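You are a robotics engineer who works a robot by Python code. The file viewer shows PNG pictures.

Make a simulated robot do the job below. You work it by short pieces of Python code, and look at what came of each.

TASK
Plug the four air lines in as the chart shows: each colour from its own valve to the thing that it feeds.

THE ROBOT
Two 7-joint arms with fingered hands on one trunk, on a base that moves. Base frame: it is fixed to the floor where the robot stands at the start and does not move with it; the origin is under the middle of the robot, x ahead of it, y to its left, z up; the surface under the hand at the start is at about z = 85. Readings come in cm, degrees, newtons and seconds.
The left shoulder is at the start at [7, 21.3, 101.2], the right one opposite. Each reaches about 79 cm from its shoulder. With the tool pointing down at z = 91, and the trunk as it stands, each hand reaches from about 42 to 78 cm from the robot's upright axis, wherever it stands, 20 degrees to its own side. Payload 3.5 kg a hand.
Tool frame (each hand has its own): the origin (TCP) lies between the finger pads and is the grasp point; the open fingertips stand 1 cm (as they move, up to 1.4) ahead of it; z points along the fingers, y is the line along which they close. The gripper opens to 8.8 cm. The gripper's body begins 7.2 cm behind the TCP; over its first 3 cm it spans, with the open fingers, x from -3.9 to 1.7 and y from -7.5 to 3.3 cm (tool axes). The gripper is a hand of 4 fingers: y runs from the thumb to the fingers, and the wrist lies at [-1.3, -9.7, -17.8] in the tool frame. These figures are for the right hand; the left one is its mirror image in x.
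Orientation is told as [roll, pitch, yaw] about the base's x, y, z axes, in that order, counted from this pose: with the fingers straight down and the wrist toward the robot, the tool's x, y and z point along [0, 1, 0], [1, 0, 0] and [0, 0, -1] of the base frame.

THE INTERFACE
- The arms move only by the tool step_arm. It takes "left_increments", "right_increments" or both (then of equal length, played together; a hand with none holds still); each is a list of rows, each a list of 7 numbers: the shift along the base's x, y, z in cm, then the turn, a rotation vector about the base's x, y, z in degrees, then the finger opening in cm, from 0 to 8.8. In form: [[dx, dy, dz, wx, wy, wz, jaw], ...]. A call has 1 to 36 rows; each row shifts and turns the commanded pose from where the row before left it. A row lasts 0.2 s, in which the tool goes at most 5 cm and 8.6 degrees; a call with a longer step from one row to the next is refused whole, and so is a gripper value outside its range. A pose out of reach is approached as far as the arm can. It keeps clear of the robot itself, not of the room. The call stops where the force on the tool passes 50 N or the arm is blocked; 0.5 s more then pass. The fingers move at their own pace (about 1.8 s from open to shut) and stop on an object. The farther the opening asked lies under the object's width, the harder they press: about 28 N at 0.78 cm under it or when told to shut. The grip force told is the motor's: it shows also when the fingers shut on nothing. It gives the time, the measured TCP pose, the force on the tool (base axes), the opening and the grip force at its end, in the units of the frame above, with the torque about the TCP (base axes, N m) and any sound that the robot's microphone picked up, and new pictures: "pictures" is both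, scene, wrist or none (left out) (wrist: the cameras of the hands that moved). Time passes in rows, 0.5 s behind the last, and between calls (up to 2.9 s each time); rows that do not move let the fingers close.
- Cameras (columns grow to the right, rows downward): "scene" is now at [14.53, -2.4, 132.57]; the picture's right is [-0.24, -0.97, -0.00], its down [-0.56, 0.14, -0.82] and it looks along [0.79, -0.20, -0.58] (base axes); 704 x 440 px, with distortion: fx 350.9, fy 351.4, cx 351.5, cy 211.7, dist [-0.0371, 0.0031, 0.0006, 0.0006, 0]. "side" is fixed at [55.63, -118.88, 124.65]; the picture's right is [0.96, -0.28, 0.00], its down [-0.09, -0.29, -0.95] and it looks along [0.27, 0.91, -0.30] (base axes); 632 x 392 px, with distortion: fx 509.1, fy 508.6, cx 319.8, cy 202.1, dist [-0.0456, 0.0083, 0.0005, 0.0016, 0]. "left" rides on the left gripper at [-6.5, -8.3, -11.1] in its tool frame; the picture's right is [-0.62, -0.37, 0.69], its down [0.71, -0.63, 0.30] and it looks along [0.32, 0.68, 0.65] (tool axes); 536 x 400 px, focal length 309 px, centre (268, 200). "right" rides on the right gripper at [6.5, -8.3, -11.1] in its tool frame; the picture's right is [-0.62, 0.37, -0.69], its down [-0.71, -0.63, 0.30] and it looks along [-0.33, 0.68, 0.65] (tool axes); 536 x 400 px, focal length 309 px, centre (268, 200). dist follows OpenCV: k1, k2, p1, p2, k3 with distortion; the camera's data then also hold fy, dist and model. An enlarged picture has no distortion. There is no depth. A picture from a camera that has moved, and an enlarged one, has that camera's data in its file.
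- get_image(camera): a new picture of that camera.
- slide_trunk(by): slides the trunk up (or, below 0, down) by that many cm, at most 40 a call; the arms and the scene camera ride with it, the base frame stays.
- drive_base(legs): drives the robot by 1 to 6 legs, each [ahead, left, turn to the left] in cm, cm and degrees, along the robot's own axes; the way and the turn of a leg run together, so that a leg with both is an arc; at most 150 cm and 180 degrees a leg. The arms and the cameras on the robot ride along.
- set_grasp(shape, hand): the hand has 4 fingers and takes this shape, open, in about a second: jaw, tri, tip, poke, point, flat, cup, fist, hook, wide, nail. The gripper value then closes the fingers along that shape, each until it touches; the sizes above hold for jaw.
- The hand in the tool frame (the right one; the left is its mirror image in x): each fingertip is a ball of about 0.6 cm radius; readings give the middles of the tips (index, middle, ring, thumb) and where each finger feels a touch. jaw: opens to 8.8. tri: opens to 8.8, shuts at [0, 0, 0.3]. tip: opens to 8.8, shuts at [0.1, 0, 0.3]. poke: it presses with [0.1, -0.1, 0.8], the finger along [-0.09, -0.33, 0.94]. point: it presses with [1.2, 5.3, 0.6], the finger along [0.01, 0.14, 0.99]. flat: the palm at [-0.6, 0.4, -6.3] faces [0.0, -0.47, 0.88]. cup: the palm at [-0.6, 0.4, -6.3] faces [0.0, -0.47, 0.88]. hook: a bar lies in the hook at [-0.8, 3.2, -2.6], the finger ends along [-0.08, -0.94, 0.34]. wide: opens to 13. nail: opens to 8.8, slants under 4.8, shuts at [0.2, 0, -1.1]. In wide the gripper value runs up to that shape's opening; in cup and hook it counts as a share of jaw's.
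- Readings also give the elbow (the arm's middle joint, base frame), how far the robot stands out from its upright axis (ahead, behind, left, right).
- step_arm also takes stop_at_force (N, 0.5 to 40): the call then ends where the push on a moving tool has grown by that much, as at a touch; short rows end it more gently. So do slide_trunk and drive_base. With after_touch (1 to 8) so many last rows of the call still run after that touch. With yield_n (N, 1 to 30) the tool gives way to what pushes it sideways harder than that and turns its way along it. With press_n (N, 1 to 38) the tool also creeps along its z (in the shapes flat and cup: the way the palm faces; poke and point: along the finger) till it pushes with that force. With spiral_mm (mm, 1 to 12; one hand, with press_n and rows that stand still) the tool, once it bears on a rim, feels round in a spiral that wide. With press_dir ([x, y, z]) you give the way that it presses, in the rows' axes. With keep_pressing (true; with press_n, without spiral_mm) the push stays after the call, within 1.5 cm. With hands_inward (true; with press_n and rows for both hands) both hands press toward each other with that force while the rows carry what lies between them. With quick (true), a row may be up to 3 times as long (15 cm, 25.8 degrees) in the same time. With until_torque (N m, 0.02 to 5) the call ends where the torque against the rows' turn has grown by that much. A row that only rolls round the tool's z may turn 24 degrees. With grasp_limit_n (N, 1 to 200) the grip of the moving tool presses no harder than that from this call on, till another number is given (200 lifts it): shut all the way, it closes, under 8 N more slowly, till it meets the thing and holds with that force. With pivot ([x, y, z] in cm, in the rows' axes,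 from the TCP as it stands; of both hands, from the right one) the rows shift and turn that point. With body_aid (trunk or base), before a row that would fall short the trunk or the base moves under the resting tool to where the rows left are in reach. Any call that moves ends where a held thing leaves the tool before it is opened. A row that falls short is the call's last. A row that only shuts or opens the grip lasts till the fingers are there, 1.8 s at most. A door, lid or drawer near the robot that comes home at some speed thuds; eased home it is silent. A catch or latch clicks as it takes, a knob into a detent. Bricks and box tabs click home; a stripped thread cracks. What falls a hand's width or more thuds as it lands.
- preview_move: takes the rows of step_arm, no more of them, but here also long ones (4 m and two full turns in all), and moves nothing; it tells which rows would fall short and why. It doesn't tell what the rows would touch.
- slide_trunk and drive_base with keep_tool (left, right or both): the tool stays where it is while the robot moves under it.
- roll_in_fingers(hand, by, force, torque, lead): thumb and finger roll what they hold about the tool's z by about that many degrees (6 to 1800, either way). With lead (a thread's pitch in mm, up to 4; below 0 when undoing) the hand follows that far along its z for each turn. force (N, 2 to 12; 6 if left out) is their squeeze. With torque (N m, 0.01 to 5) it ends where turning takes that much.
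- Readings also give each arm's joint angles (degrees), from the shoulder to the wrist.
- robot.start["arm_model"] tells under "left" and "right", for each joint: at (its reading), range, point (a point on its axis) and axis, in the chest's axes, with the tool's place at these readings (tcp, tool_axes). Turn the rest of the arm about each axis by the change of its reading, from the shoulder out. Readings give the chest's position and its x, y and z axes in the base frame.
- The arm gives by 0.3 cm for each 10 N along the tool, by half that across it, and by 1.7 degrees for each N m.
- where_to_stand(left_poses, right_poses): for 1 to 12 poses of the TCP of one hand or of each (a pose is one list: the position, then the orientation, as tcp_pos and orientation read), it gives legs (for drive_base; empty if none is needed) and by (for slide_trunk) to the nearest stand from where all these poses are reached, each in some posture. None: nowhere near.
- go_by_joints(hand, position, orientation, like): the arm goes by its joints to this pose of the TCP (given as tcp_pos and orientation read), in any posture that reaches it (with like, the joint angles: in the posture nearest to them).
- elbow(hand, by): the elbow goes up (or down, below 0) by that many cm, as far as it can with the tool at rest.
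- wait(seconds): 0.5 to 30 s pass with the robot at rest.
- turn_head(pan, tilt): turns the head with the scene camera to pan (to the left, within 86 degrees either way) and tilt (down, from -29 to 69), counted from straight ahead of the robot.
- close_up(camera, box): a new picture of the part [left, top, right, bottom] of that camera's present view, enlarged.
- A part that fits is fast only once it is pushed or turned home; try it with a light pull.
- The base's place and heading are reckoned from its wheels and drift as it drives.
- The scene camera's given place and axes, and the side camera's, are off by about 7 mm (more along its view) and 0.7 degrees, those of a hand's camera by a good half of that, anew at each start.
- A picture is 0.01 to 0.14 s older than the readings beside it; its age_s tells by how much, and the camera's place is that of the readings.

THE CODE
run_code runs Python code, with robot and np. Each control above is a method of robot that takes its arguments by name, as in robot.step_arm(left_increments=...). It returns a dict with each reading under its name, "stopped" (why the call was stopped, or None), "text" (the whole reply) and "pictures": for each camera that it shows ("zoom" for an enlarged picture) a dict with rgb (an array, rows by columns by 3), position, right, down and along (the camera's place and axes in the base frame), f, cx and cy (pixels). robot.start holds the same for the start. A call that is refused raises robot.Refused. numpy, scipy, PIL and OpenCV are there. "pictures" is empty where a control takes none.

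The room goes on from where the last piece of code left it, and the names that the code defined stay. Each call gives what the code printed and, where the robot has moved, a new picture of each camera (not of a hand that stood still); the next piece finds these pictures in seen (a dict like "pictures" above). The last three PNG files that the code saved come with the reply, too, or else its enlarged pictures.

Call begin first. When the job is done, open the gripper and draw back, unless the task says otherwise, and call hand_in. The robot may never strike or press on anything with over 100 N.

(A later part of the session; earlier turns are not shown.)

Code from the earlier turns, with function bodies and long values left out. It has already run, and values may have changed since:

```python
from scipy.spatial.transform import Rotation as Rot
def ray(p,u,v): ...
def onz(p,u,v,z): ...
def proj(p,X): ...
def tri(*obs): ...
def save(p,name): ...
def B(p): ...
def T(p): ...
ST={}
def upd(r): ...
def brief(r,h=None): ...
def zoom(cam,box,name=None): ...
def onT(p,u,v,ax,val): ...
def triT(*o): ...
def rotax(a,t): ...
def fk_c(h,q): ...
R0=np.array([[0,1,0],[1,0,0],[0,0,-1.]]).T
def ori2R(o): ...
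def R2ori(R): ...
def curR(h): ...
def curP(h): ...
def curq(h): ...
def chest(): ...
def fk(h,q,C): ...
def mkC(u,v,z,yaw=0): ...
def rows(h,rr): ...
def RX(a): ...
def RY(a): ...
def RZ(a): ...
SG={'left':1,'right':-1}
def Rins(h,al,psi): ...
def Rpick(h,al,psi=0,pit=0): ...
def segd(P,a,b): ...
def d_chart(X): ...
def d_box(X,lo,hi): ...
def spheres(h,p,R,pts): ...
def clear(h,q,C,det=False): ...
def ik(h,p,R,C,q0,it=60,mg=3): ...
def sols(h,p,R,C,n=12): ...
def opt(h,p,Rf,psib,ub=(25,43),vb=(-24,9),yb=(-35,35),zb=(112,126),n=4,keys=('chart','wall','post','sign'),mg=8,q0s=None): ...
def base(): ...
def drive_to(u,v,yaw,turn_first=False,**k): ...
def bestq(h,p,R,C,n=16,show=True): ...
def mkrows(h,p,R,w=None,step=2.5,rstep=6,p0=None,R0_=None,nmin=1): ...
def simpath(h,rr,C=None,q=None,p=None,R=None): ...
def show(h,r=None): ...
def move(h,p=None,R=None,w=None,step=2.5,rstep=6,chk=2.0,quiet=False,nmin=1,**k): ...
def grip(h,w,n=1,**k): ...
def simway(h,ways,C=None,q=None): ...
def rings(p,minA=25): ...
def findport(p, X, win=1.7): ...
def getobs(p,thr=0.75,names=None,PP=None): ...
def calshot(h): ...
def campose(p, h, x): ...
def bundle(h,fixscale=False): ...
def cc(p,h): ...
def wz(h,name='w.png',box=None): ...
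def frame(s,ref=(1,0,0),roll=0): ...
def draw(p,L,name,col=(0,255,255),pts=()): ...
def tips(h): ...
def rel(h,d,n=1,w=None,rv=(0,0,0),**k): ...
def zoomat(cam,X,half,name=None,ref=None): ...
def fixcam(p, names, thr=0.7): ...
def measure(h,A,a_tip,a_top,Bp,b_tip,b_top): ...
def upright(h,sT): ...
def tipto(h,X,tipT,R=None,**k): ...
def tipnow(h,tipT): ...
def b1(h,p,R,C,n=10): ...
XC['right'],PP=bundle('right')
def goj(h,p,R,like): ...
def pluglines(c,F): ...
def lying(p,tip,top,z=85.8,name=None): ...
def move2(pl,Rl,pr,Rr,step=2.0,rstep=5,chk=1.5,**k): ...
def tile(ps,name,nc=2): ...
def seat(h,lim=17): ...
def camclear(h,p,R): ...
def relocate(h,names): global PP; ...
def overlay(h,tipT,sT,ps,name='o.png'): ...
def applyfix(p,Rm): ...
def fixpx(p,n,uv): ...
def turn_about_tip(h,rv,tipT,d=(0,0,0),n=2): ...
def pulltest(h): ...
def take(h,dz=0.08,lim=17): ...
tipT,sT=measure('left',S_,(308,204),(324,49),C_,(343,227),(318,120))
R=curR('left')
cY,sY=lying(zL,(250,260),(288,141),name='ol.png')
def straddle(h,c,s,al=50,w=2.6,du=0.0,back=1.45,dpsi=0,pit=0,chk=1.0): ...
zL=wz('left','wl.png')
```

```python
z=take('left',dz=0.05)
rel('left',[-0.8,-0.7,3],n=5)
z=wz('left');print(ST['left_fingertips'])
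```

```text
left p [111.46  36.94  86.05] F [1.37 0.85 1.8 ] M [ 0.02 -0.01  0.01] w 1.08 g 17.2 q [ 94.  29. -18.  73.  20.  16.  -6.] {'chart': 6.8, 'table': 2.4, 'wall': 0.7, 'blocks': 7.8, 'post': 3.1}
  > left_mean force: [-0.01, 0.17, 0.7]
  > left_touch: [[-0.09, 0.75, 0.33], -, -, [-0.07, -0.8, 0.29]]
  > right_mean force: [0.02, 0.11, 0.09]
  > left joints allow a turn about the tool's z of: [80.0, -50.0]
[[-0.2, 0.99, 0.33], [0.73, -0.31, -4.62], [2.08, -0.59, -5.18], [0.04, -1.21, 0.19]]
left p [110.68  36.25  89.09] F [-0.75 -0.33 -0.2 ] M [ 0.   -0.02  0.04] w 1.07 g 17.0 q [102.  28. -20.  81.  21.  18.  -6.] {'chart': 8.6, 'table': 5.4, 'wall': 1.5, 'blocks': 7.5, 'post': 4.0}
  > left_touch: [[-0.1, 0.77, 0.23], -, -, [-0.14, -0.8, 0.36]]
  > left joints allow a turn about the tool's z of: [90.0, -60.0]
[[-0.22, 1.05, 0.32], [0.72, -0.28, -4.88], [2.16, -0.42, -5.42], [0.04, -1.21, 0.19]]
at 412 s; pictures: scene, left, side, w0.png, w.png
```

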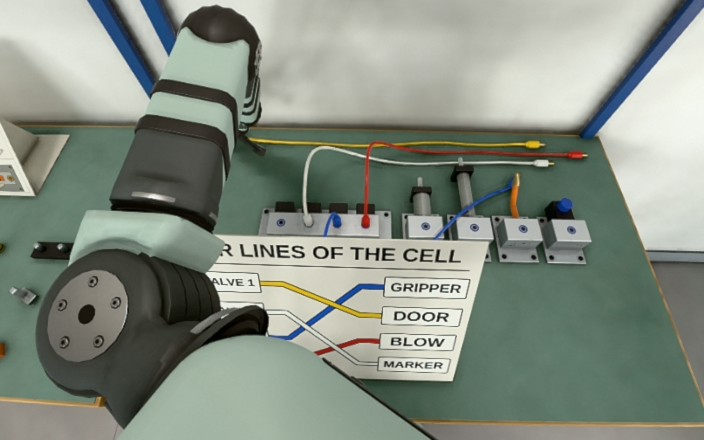

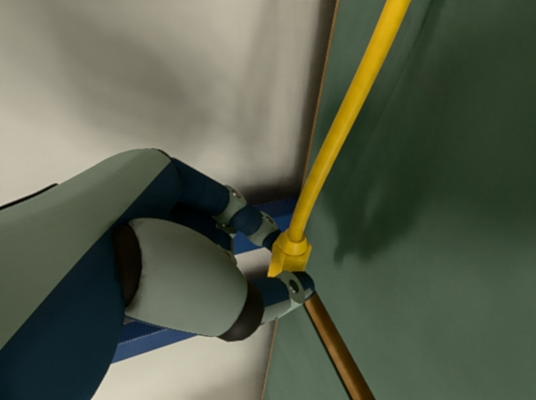

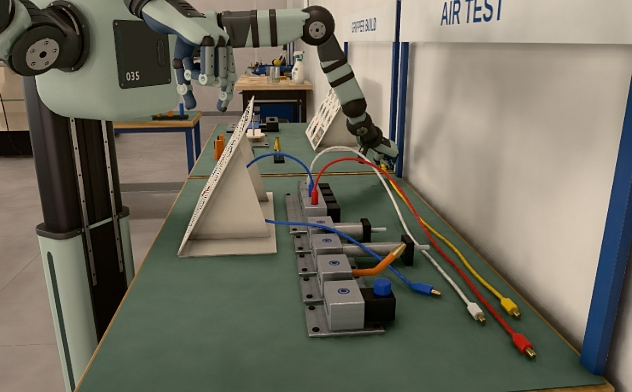

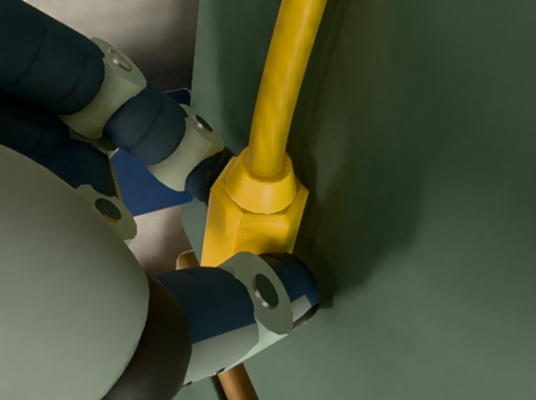

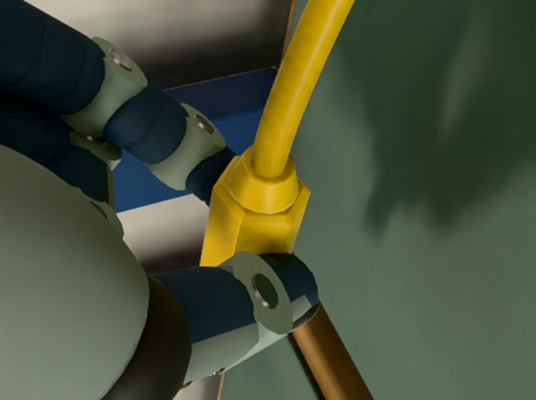

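```python
move('left',[104,32,97],RZ(-12)@R0,step=1.5,rstep=4,quiet=True)
move('left',[95,25,100],Rins('left',48,-42),step=1.5,rstep=4)
relocate('left',['V1'])
move('left',PP['V1']+[0.2,0,7],Rins('left',52,-52),step=1.2,rstep=3)
sz=zoomat('side',PP['V1']+[0,0,4],6,'s.png');cz=zoomat('scene',PP['V1']+[0,0,4],6,'c.png');z=wz('left')
```

```text
left p [ 95.    25.05 100.01] F [ 0.97  0.27 -0.5 ] M [0.03 0.02 0.01] w 1.03 g 17.5 q [147.  71. -41.  78. -55. -53. -26.] {'chart': 10.5}
  > left_touch: [[-0.17, 0.83, 0.31], -, -, [-0.09, -0.74, 0.34]]
  > left joints allow a turn about the tool's z of: [20.0, -190.0]
   V1 [86.3  17.29 90.1 ] 0.97
shift [ 0.38 -0.04  0.  ]
left p [86.9  17.35 97.21] F [ 0.06  0.82 -0.4 ] M [-0.05  0.    0.01] w 1.04 g 17.3 q [134.  64. -34.  98. -52. -44. -42.] {'chart': 8.7, 'blocks': 6.7}
  > left_touch: [[-0.22, 0.88, 0.31], -, -, [-0.06, -0.75, 0.33]]
  > left joints allow a turn about the tool's z of: [30.0, -310.0]
at 421 s; pictures: scene, left, side, s.png, c.png, w.png
```

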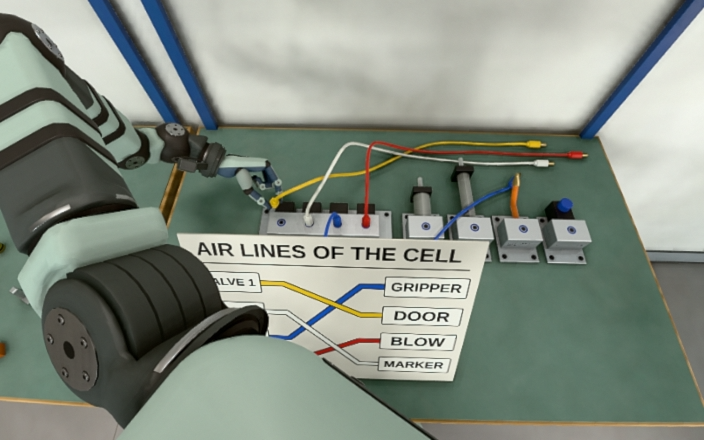

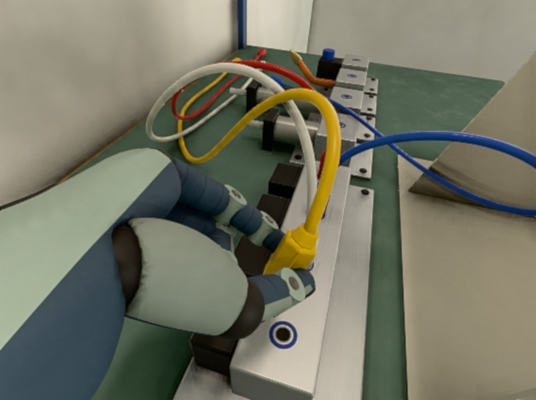

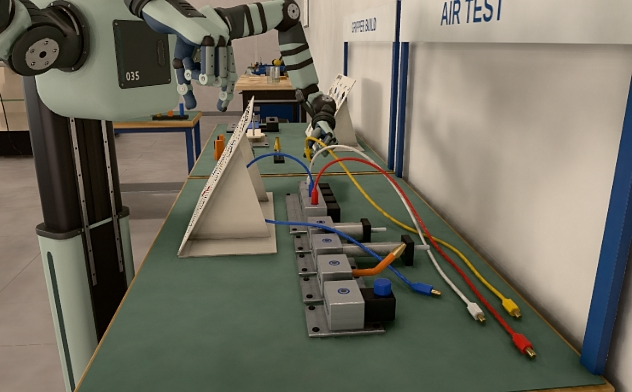

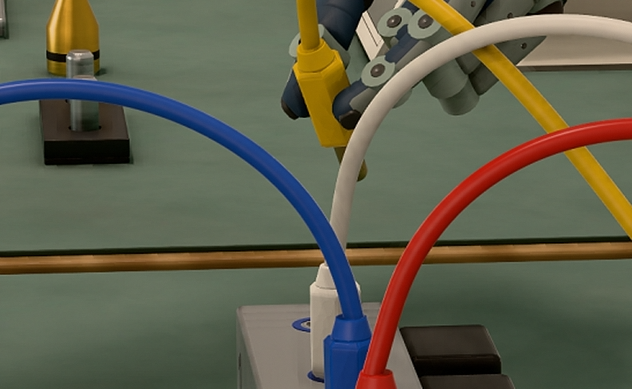

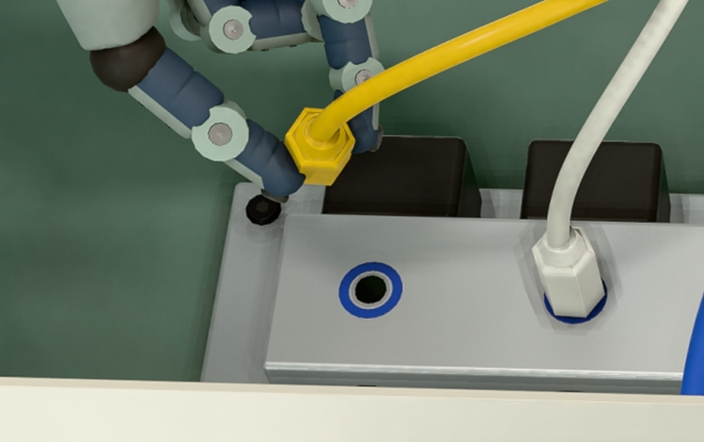

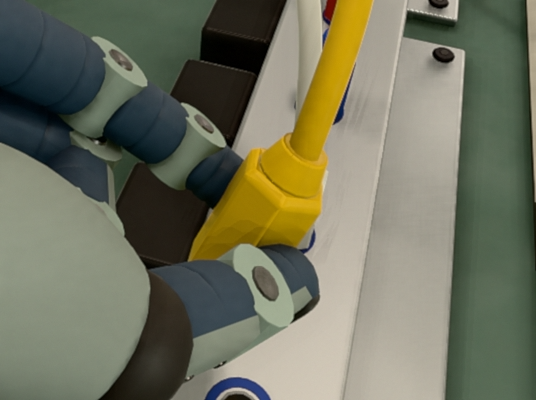

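```python
C=chest()
for al in(68,76):
  for ps in(-30,-40,-52,-65):
    s=sols('left',PP['V1']+[0,0,1.3],Rins('left',al,ps),C,8)
    print(al,ps,(s[0][1].round(0),s[0][2]) if s else None)
simway('left',[(PP['V1']+[0,0,6],Rins('left',76,-48)),(PP['V1']+[0,0,1.3],Rins('left',76,-48))])
```

```text
68 -30 (array([127., 114.,  14.,  95.,  13., -47., -67.]), {'chart': (5.6, 15), 'table': (4.8, 14), 'wall': (22.9, 18), 'blocks': (-0.4, 21), 'sign': (31.4, 10), 'post': (23.3, 11)})
68 -40 (array([141., 100., -11.,  88.,  -4., -56., -58.]), {'chart': (7.0, 2), 'table': (4.8, 14), 'wall': (21.7, 14), 'blocks': (-0.4, 21), 'sign': (29.3, 10), 'post': (20.0, 11)})
68 -52 (array([ 62.,  78.,  48.,  76., -45., -63., -33.]), {'chart': (5.3, 2), 'table': (4.8, 14), 'wall': (17.8, 11), 'blocks': (-0.4, 21), 'sign': (26.7, 7), 'post': (16.3, 11)})
68 -65 (array([ 62.,  76.,  61.,  73.,  -8., -76., -60.]), {'chart': (5.0, 2), 'table': (4.8, 14), 'wall': (13.9, 11), 'blocks': (-0.4, 21), 'sign': (23.1, 8), 'post': (13.3, 11)})
76 -30 (array([140., 105., -16.,  88., -22., -55., -44.]), {'chart': (6.5, 15), 'table': (3.3, 14), 'wall': (22.9, 18), 'blocks': (-0.9, 21), 'sign': (34.2, 8), 'post': (22.9, 11)})
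76 -40 (array([151., 108., -13.,  82.,  10., -64., -63.]), {'chart': (6.0, 2), 'table': (3.3, 14), 'wall': (21.3, 11), 'blocks': (-1.0, 21), 'sign': (29.8, 10), 'post': (19.5, 11)})
76 -52 (array([ 32.,  72.,  80.,  65., -57., -72., -16.]), {'chart': (2.8, 3), 'table': (3.3, 14), 'wall': (17.3, 11), 'blocks': (-1.0, 21), 'sign': (29.3, 6), 'post': (15.8, 11)})
76 -65 (array([ 46.,  72.,  80.,  65.,  -4., -85., -58.]), {'chart': (3.0, 3), 'table': (3.3, 14), 'wall': (13.4, 11), 'blocks': (-1.0, 21), 'sign': (24.3, 8), 'post': (12.7, 11)})
[86.3  17.29 96.1 ] e 0 [ 64.  81.  45.  79. -58. -63. -17.] {'chart': (6.0, 2), 'table': (8.0, 14), 'blocks': (3.7, 21)}
[86.3  17.29 91.4 ] e 0 [ 36.  70.  68.  61. -74. -64.  -5.] {'chart': (2.1, 3), 'table': (3.3, 14), 'blocks': (-1.0, 21)}
at 421 s; pictures: none, as the robot has not moved
```

```python
simway('left',[(PP['V1']+[0,0,6],Rins('left',75,-38)),(PP['V1']+[0,0,1.3],Rins('left',70,-38))])
move('left',PP['V1']+[0,0.2,5.5],Rins('left',75,-38),step=0.8,rstep=2.5,stop_at_force=6)
sz=zoomat('side',PP['V1']+[0,0,4],5,'s.png');cz=zoomat('scene',PP['V1']+[0,0,3],5,'c.png');z=wz('left')
```

```text
[86.3  17.29 96.1 ] e 0 [130.  92. -14.  91. -38. -56. -32.] {'chart': (7.7, 2), 'table': (8.2, 14), 'blocks': (3.8, 21)}
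[86.3  17.29 91.4 ] e 0 [144. 100. -19.  88. -14. -56. -52.] {'chart': (6.9, 2), 'table': (4.4, 14), 'blocks': (-0.5, 21)}
left p [86.09 17.61 95.43] F [ 0.57  0.2  -0.7 ] M [-0.01  0.03  0.  ] w 1.05 g 16.9 q [131.  94. -14.  90. -35. -58. -34.] {'chart': 7.7, 'table': 7.6, 'blocks': 3.2}
  > left_touch: [[-0.22, 0.78, 0.34], -, -, [-0.13, -0.77, 0.27]]
  > left joints allow a turn about the tool's z of: [30.0, -190.0]
at 425 s; pictures: scene, left, side, s.png, c.png, w.png
```

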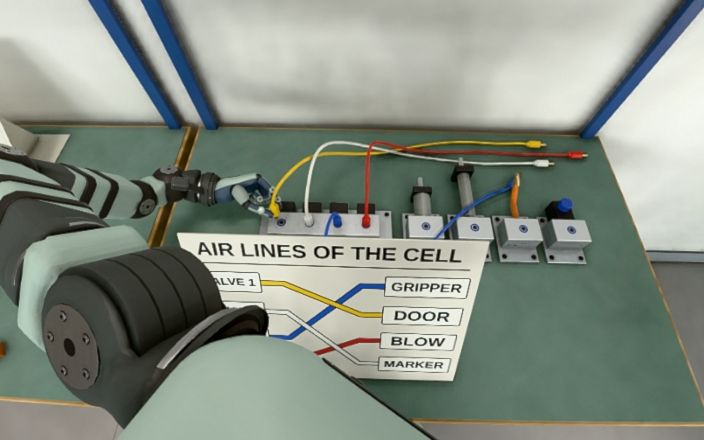

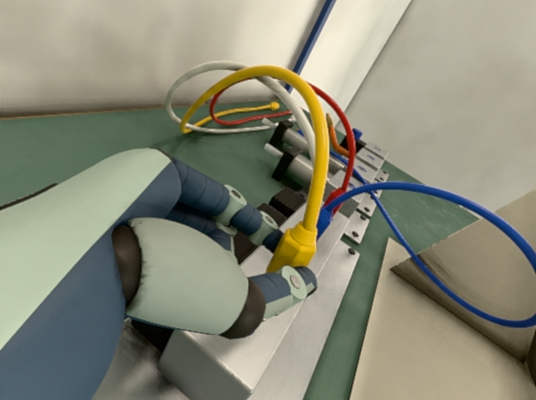

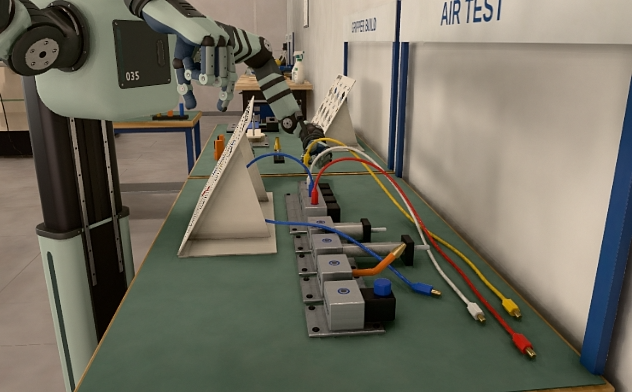

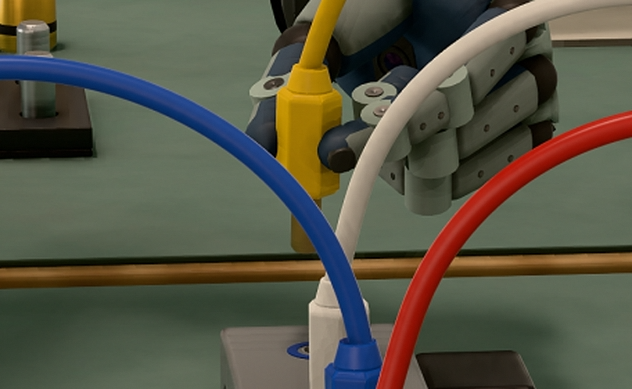

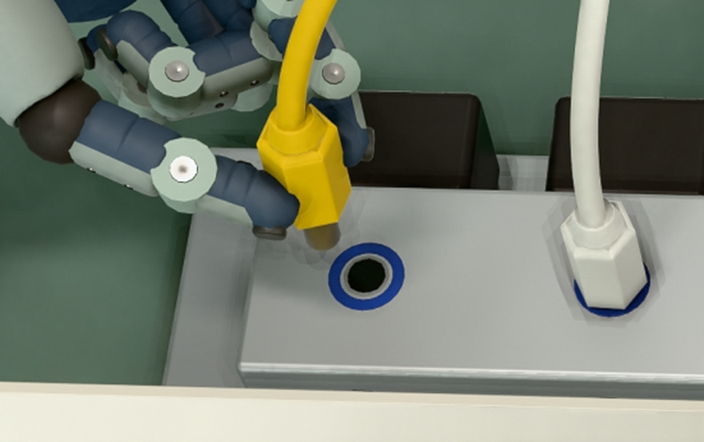

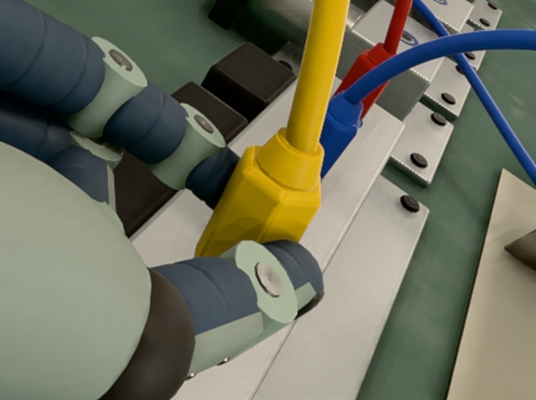

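```python
S_=fixpx(sz,'V1',(319.5,350.5));C_=fixcam(cz,['V1'])
print('ring left edge',proj(S_,B(PP['V1']+[-0.88,0,0])),'white top',proj(S_,B(PP['V2']+[0,0,3.3])))
tipT,sT=measure('left',S_,(307,249),(311,68),C_,(323,237),(290,117));print(PP['V1'])
Rg=upright('left',sT);print(np.degrees(np.arccos(sT[2])))
tipto('left',PP['V1']+[0,0,0.7],tipT,Rg,stop_at_force=5)
print(tipnow('left',tipT))
sz=zoomat('side',PP['V1']+[0,0,2.5],4.2,'s.png');cz=zoomat('scene',PP['V1']+[0,0,2],4.2,'c.png')
```

```text
ring left edge [285.99 351.39] white top [339.26 284.6 ]
tip [85.97 17.78 92.7 ] [0.07, 0.07] top [86.15 17.61 97.59] [0.01, 0.01] len 4.9 lean of top toward u,v (deg) [ 2.07 -1.97]
in tool: tip [ 2.66 -0.18  0.64] dir [ 0.97 -0.04  0.25]
[86.3  17.29 90.1 ]
75.57861094109674
left p [86.32 17.31 93.43] F [-0.56 -0.3  -0.6 ] M [-0.01  0.05 -0.01] w 1.03 g 17.5 q [144. 101. -19.  86. -21. -62. -45.] {'chart': 6.9, 'table': 5.3, 'blocks': 1.2}
  > left_touch: [[-0.09, 0.82, 0.29], -, -, [-0.14, -0.68, 0.24]]
  > left joints allow a turn about the tool's z of: [20.0, -190.0]
[86.3  17.38 90.69]
at 430 s; pictures: scene, left, side, s.png, c.png
```

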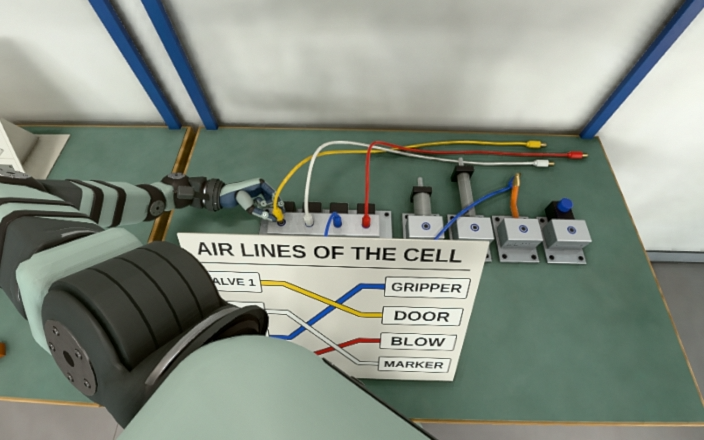

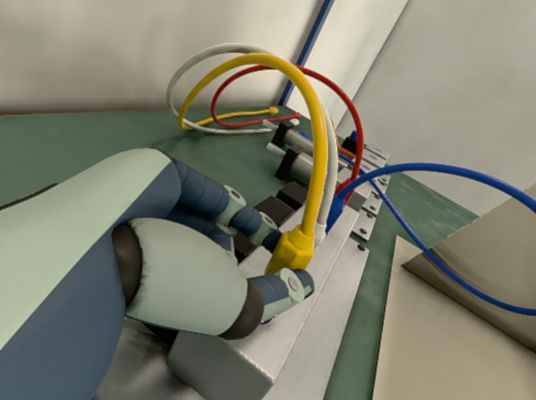

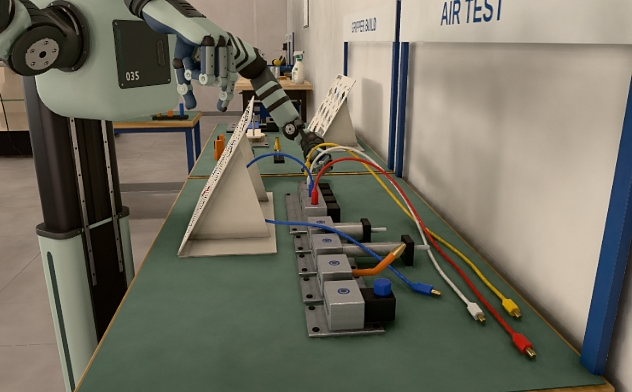

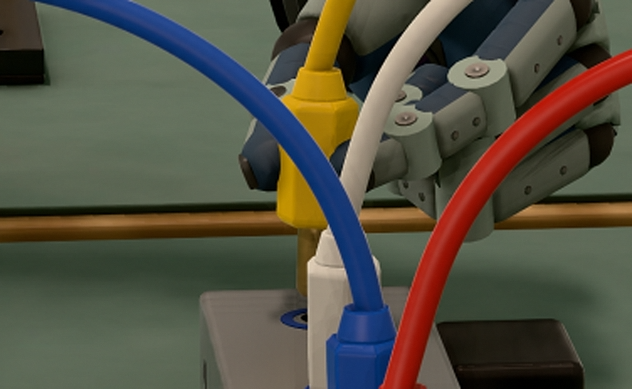

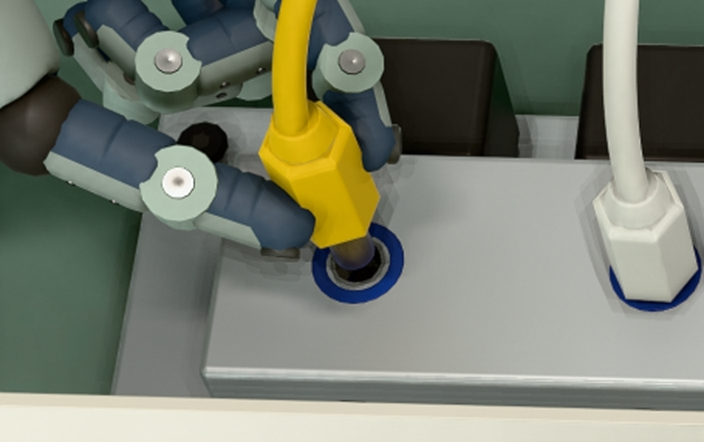

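```python
S_=fixpx(sz,'V1',(320,319));C_=fixpx(cz,'V1',(358,263))
print('ring left edge',proj(S_,B(PP['V1']+[-0.88,0,0])))
tipT,sT=measure('left',S_,(314,291),(321,73),C_,(353,252),(291,120));print(PP['V1'])
Rg=upright('left',sT);rv=Rot.from_matrix(Rg@curR('left').T).as_rotvec(degrees=True);print(rv)
d=PP['V1']+[0,0,0.3]-tipnow('left',tipT);print(d)
turn_about_tip('left',0.8*rv,tipT,d=d);print(tipnow('left',tipT))
sz=zoomat('side',PP['V1']+[0,0,2.5],4.2,'s.png');cz=zoomat('scene',PP['V1']+[0,0,2],4.2,'c.png')
```

```text
ring left edge [279.37 320.08]
tip [86.18 17.26 90.75] [0.01, 0.01] top [86.37 17.6  95.48] [0.01, 0.01] len 4.75 lean of top toward u,v (deg) [2.36 4.09]
in tool: tip [ 2.56 -0.2   0.79] dir [ 0.94 -0.03  0.33]
[86.3  17.29 90.1 ]
[ 4.09 -2.36 -0.  ]
[ 0.12  0.03 -0.35]
left p [86.34 16.97 93.13] F [ 0.49  0.69 -0.4 ] M [ 0.   -0.02 -0.01] w 1.03 g 17.4 q [141.  98. -19.  89. -22. -58. -46.] {'chart': 7.2, 'table': 5.7, 'blocks': 1.1}
  > left_touch: [[-0.07, 0.79, 0.25], -, -, [0.02, -0.77, 0.21]]
  > left joints allow a turn about the tool's z of: [30.0, -200.0]
[86.3  17.07 90.44]
at 431 s; pictures: scene, left, side, s.png, c.png
```

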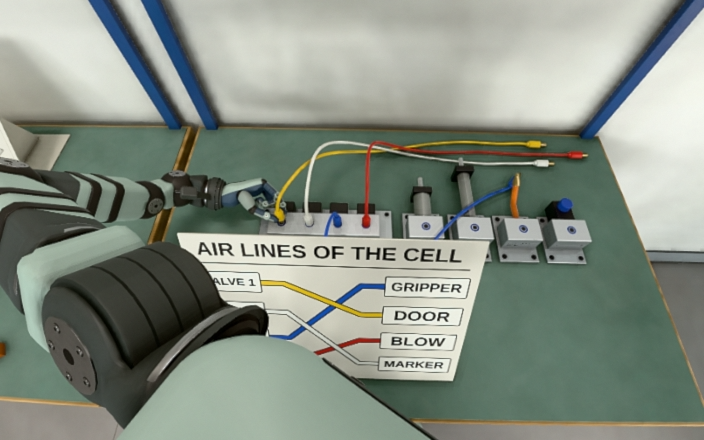

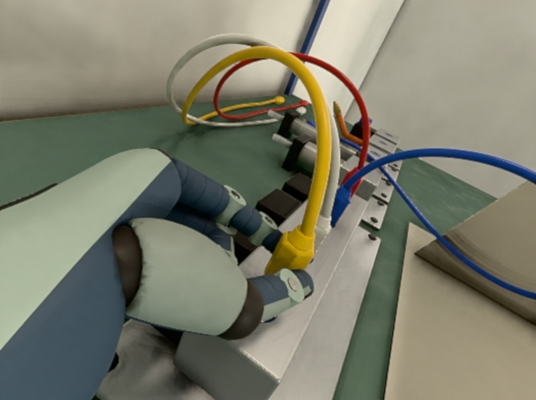

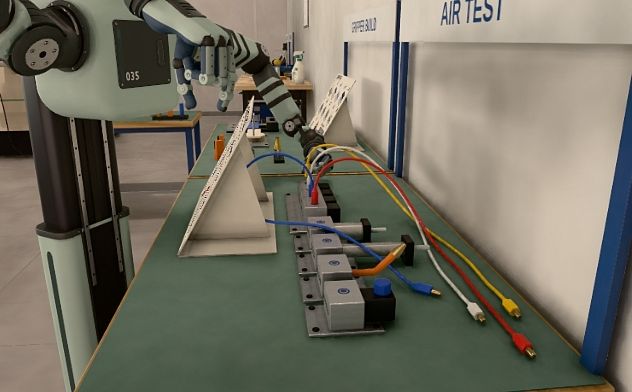

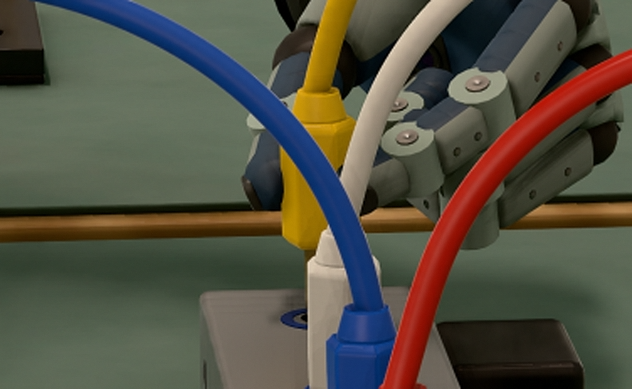

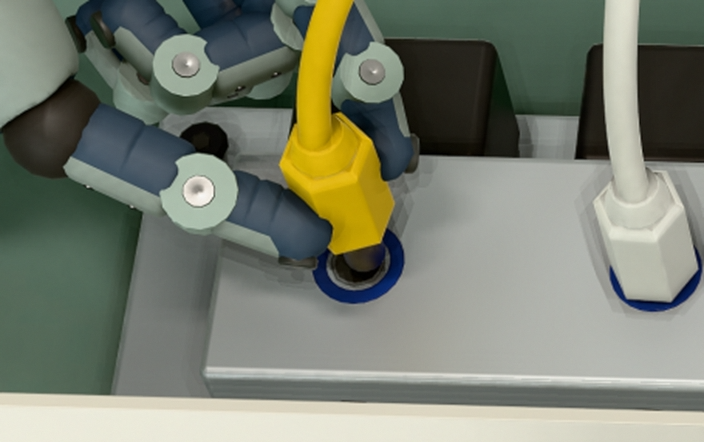

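```python
rel('left',[-0.04,0.18,0]);print(tipnow('left',tipT))
cz=zoomat('scene',PP['V1']+[0,0,2],4.2,'c0.png')
rel('left',[0,0,-1.6],n=12,stop_at_force=6);print(tipnow('left',tipT))
sz=zoomat('side',PP['V1']+[0,0,2.5],4.2,'s.png');cz=zoomat('scene',PP['V1']+[0,0,2],4.2,'c.png')
```

```text
left p [86.4  17.27 93.29] F [-0.46 -0.28  0.3 ] M [-0.02  0.05 -0.01] w 1.03 g 17.3 q [141.  98. -18.  89. -23. -58. -46.] {'chart': 7.2, 'table': 5.9, 'blocks': 1.3}
  > left_touch: [[-0.07, 0.81, 0.28], -, -, [0.0, -0.78, 0.22]]
  > left joints allow a turn about the tool's z of: [40.0, -200.0]
[86.36 17.38 90.6 ]
left p [86.4  17.17 91.9 ] F [-0.3   0.56  4.6 ] M [-0.03 -0.01 -0.02] w 1.03 g 16.7 q [147. 101. -22.  86. -17. -59. -51.] {'chart': 6.8, 'table': 4.5, 'blocks': -0.0}
  > left_touch: [[-0.21, 0.85, 0.31], -, -, [-0.25, -0.72, 0.34]]
  > left joints allow a turn about the tool's z of: [30.0, -190.0]
[86.37 17.27 89.21]
at 434 s; pictures: scene, left, side, c0.png, s.png, c.png
```

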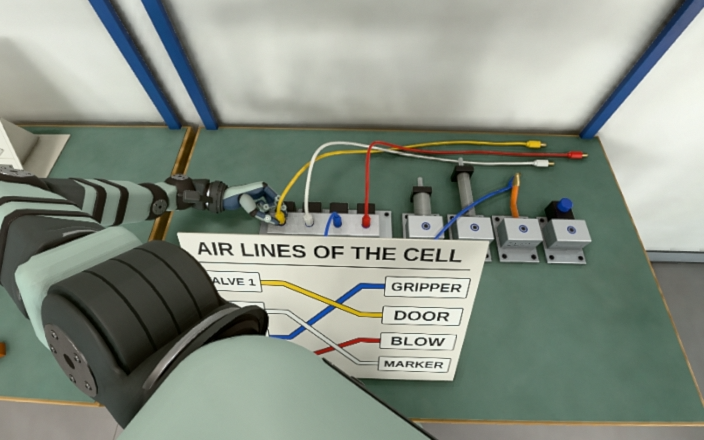

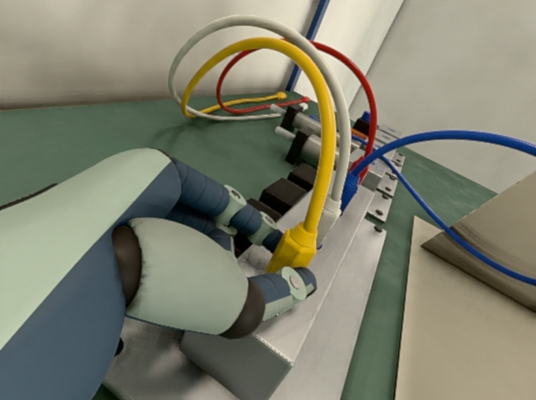

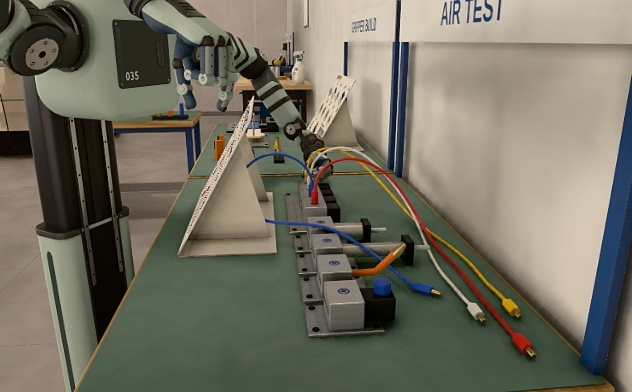

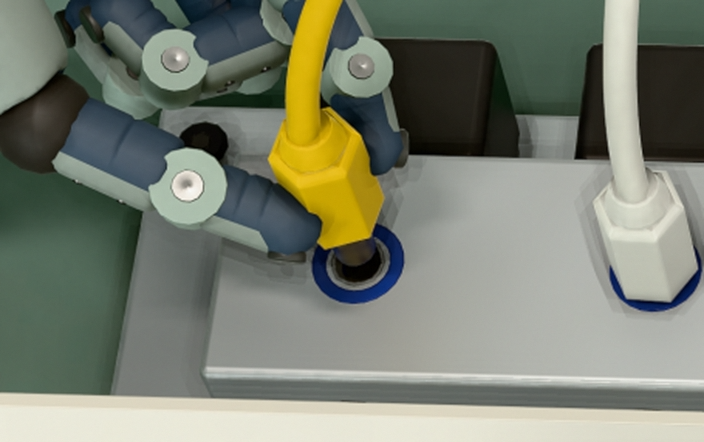

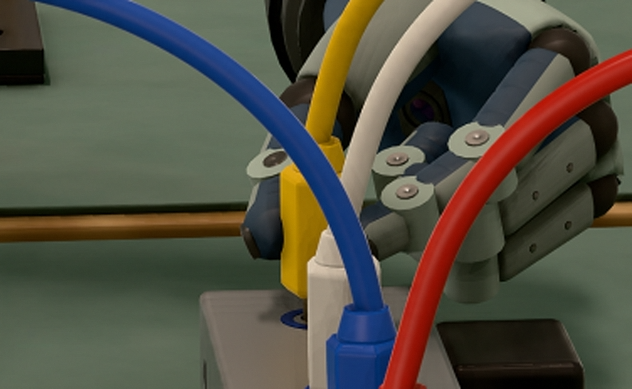

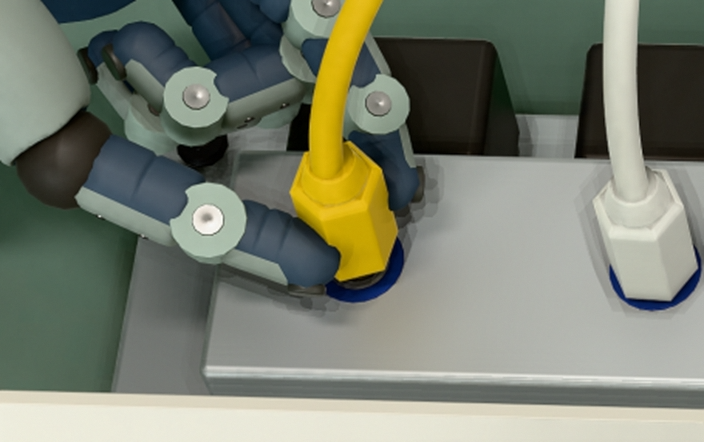

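```python
r=grip('left',0,2,grasp_limit_n=28);show('left',r)
r=rel('left',[0,0,-1.05],n=11,stop_at_force=18);print(tipnow('left',tipT))
sz=zoomat('side',PP['V1']+[0,0,2.5],4.2,'s.png');cz=zoomat('scene',PP['V1']+[0,0,2],4.2,'c.png')
```

```text
left p [86.43 17.16 91.91] F [1.15 0.4  4.5 ] M [-0.01  0.01  0.01] w 0.87 g 27.8 q [147. 101. -22.  86. -17. -59. -51.] {'chart': 6.8, 'table': 4.5, 'blocks': -0.0}
  > left_mean force: [0.82, 0.01, 4.61]
  > left_touch: [[-0.15, 0.8, 0.28], -, -, [-0.21, -0.76, 0.18]]
  > right_mean force: [0.01, -0.03, 0.01]
  > left joints allow a turn about the tool's z of: [30.0, -190.0]
left p [86.39 17.09 91.16] F [ 0.43  4.54 17.7 ] M [ 0.09 -0.22 -0.03] w 0.88 g 27.7 q [151. 103. -24.  84. -13. -60. -53.] {'chart': 6.5, 'table': 3.7, 'blocks': -0.8}
  > left_touch: [[-0.14, 0.77, 0.26], -, [2.79, 1.42, -2.84], [-0.16, -0.76, 0.22]]
  > left joints allow a turn about the tool's z of: [30.0, -190.0]
  > heard: snap
[86.39 17.18 88.47]
at 438 s; pictures: scene, left, side, s.png, c.png
```

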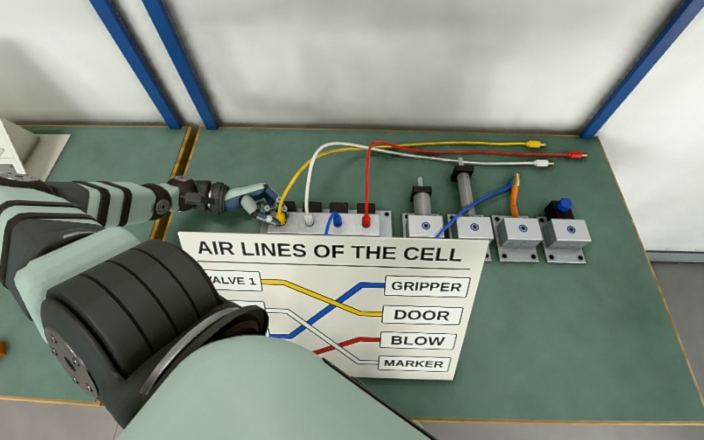

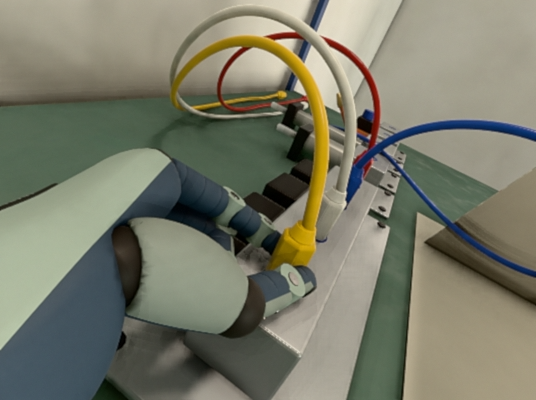

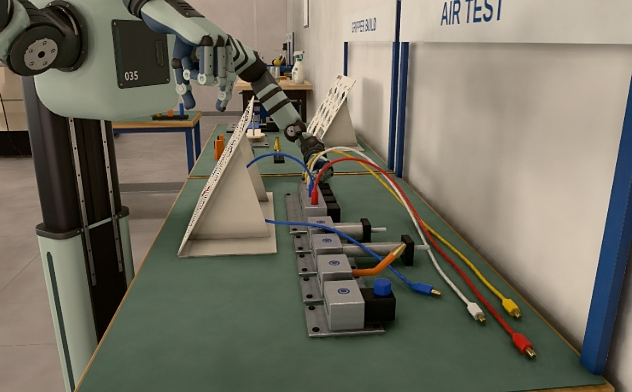

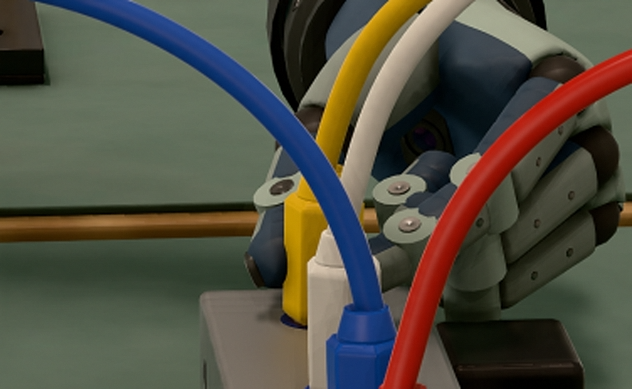

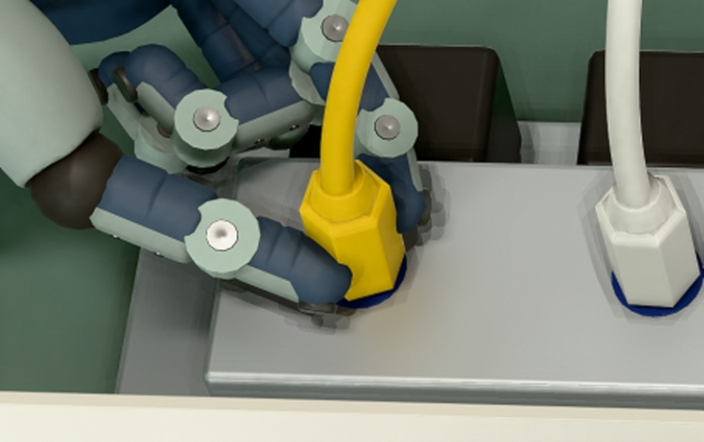

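```python
pulltest('left')
r=grip('left',3.0,3,grasp_limit_n=17)
R=curR('left')
rel('left',[0,0,0.8],n=2,stop_at_force=6)
rel('left',-3.5*R[:,2]+[0,0,0.8],n=4,stop_at_force=6)
rel('left',[0,7,5],n=5)
simway('left',[([92,34,108],RZ(-25)@RX(-30)@R0),([88,36,122],RZ(-20)@RX(-10)@R0)])
```

```text
pull [2.2  0.44 3.71] rise 0.01
  pull [ 1.78 -0.5  -2.27] rise 0.2
  pull [ 1.56  0.17 -6.92] rise 0.32
left p [86.29 17.18 92.11] F [-0.68  0.39  0.5 ] M [ 0.   -0.01  0.01] w 3.19 g 0.1 q [145. 100. -21.  87. -18. -59. -50.] {'chart': 6.9, 'table': 4.8, 'blocks': 0.2}
  > left joints allow a turn about the tool's z of: [30.0, -190.0]
left p [88.4  19.74 94.16] F [ 0.33 -0.15  0.4 ] M [-0.   -0.03  0.  ] w 3.19 g 0.2 q [140.  98. -15.  83. -24. -64. -42.] {'chart': 7.2, 'table': 6.7, 'blocks': 2.9}
  > left joints allow a turn about the tool's z of: [20.0, -190.0]
left p [88.26 26.89 98.97] F [ 0.39 -1.05 -0.4 ] M [-0.04 -0.03 -0.02] w 3.19 g 0.0 q [115.  97.   2.  72. -59. -73. -12.] {'chart': 8.1, 'table': 11.6, 'blocks': 11.0}
  > left joints allow a turn about the tool's z of: [20.0, 0.0]
[ 92.  34. 108.] e 0.3 [  9. 132.  98. 103. -37. -40. -42.] {'chart': (7.9, 2)}
[ 88.  36. 122.] e 0 [ 59. 144. 131. 116.  53. -38. -69.] {}
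at 449 s; pictures: scene, left, side, pull.png
```

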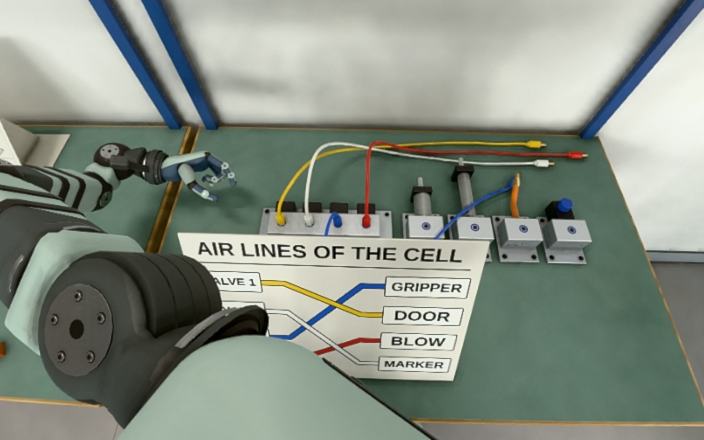

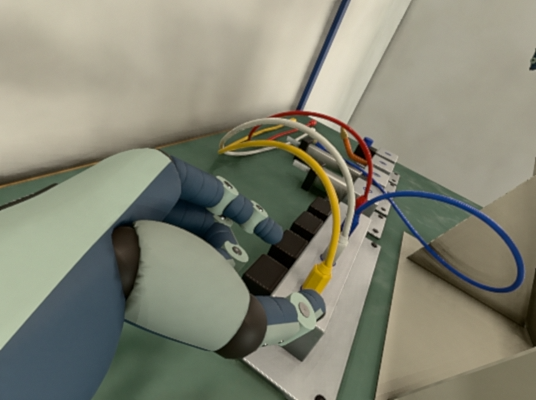

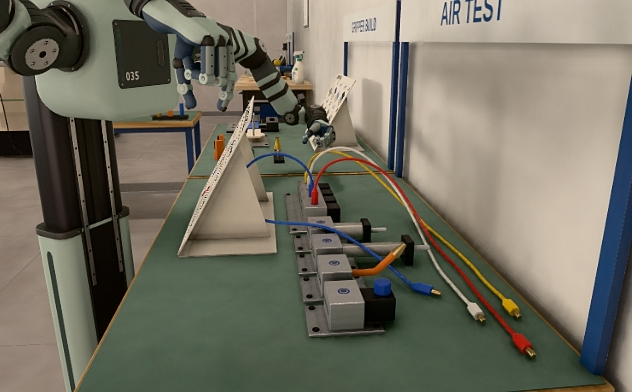

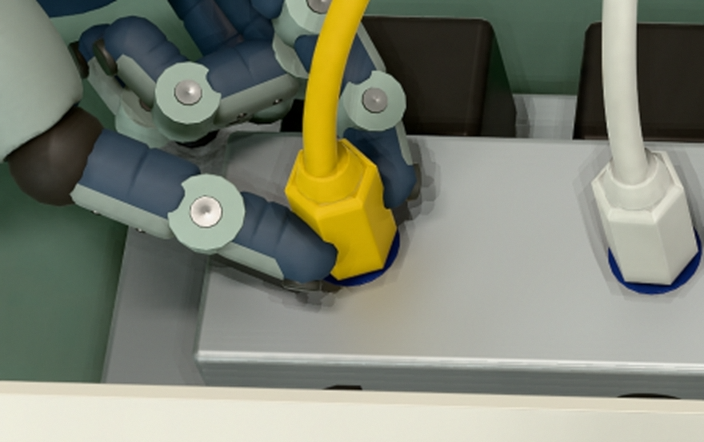

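```python
simway('left',[([92,24,112],RZ(-42)@RX(-55)@R0),([93,14,124],RZ(-40)@RX(-15)@R0)])
move('left',[91,26,111],RZ(-42)@RX(-58)@R0)
move('left',[93,14,124],RZ(-40)@RX(-15)@R0)
```

```text
[ 92.  24. 112.] e 0 [159.  58. -60.  86. -81. -51.  -2.] {'chart': (8.1, 2)}
[ 93.  14. 124.] e 0 [161.  -0. -66. 116. -71. -28. -15.] {}
left p [ 91.06  26.27 110.88] F [-0.84 -0.45  0.4 ] M [-0.01 -0.   -0.01] w 3.19 g 0.1 q [ 48. 113. 103.  94.  11. -70. -53.] {}
  > left joints allow a turn about the tool's z of: [20.0, -110.0]
Traceback (most recent call last):
  File "code97", line 4, in <module>
    move('left',[93,14,124],RZ(-40)@RX(-15)@R0)
    ~~~~^^^^^^^^^^^^^^^^^^^^^^^^^^^^^^^^^^^^^^^
  File "code15", line 30, in move
    if e>0.5 or min(wo[x][0] for x in('chart','sign','post'))<chk: raise Exception(f'path check {e} {wo} {q}')
                                                                   ^^^^^^^^^^^^^^^^^^^^^^^^^^^^^^^^^^^^^^^^^^^
Exception: path check 2.4112197984057198 {'chart': (13.5, 0), 'table': (27.2, 21), 'wall': (17.1, 14), 'blocks': (22.9, 21), 'sign': (14.5, 11), 'post': (15.5, 11)} [ 21.49 144.   144.   121.34  -2.24 -35.34 -39.29]
at 451 s; pictures: scene, left, side
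```

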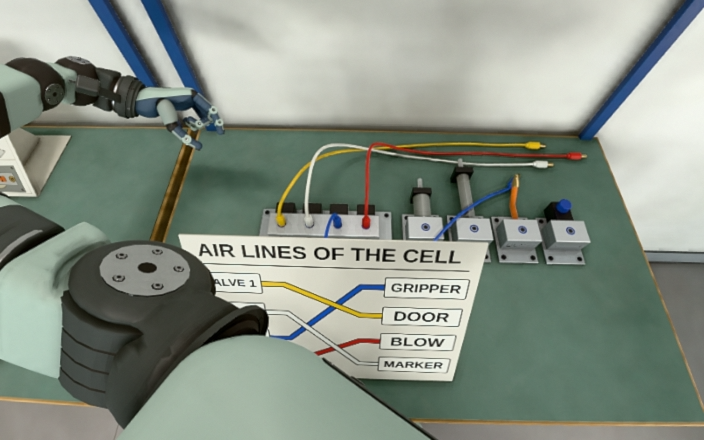

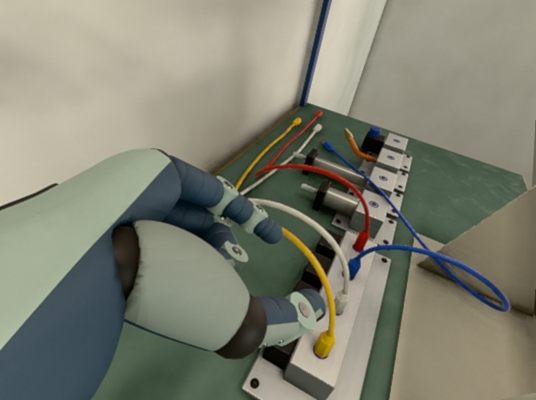

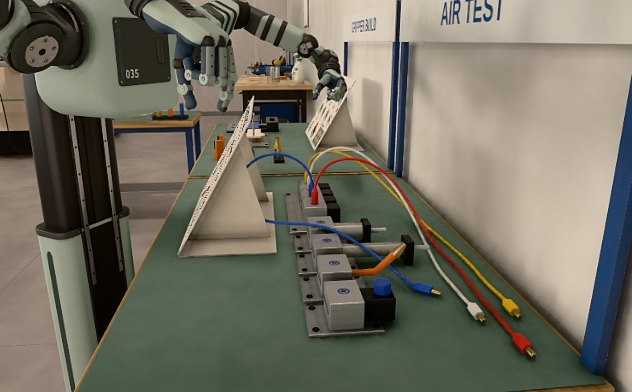

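```python
def simjoint(h,q1,C=None):
    C=C or chest();q0=curq(h);wo={};zs=[]
    for t in np.linspace(0,1,25):
        q=q0+(np.array(q1)-q0)*t;zs.append(fk(h,q,C)[0])
        for k,v in clear(h,q,C,True).items():
            if k not in wo or v[0]<wo[k][0]: wo[k]=v
    print(wo);print(np.array(zs)[::4]);return fk(h,q1,C)[:2]
move('left',[91,26,124],None)
qp=[160,40,30,85,55,-25,-45]
pk,Rk=simjoint('left',qp)
```

```text
left p [ 90.92  25.79 124.04] F [-1.09  0.42  0.  ] M [ 0.01  0.   -0.03] w 3.19 g 0.1 q [ 46. 121. 124.  94.  18. -78. -40.] {}
  > left joints allow a turn about the tool's z of: [20.0, -70.0]
{'chart': (8.8, 2), 'table': (29.4, 14), 'wall': (5.3, 18), 'blocks': (25.3, 21), 'sign': (2.3, 18), 'post': (10.4, 11)}
[[ 90.78  26.05 124.24]
 [ 94.17  21.51 119.25]
 [ 96.54  13.46 116.46]
 [ 97.63   5.35 115.95]
 [ 98.92   0.34 117.16]
 [102.22   0.29 121.05]
 [106.5    5.96 130.04]]
at 453 s; pictures: scene, left, side
```

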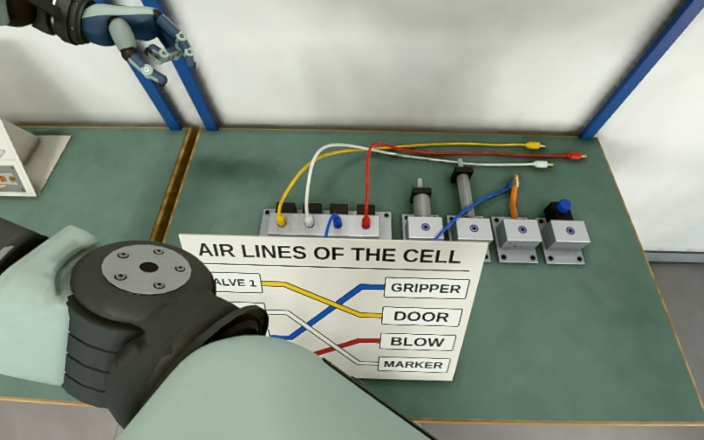

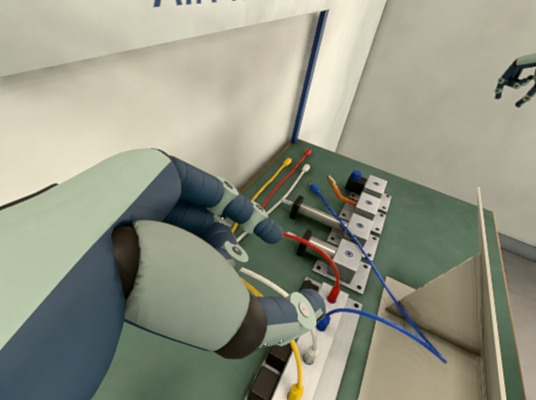

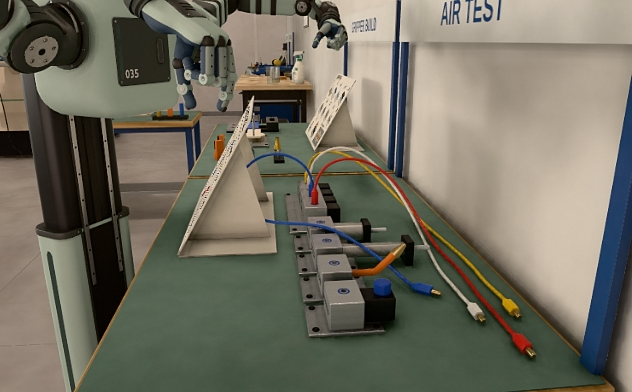

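```python
r=drive_to(40.5,4,0)
r=drive_to(41.3,-15,12)
r=robot.turn_head(pan=-25,tilt=58);upd(r)
show('left');show('right')
```

```text
drive None [40.25  4.45  0.3 ]
drive None [ 41.49 -14.79  12.  ]
left p [ 62.25  34.98 124.18] F [-0.09 -0.63  0.  ] M [-0.03  0.05  0.01] w 3.19 g 0.1 q [ 47. 121. 124.  94.  18. -78. -40.] {}
right p [ 97.38 -33.53 118.16] F [-0.54 -0.4   0.1 ] M [-0.01  0.02  0.05] w 2.77 g 0.1 q [146.  58.  50. 110.  62.  -3. -43.] {'sign': 11.8}
at 466 s; pictures: scene, right, left, side
```

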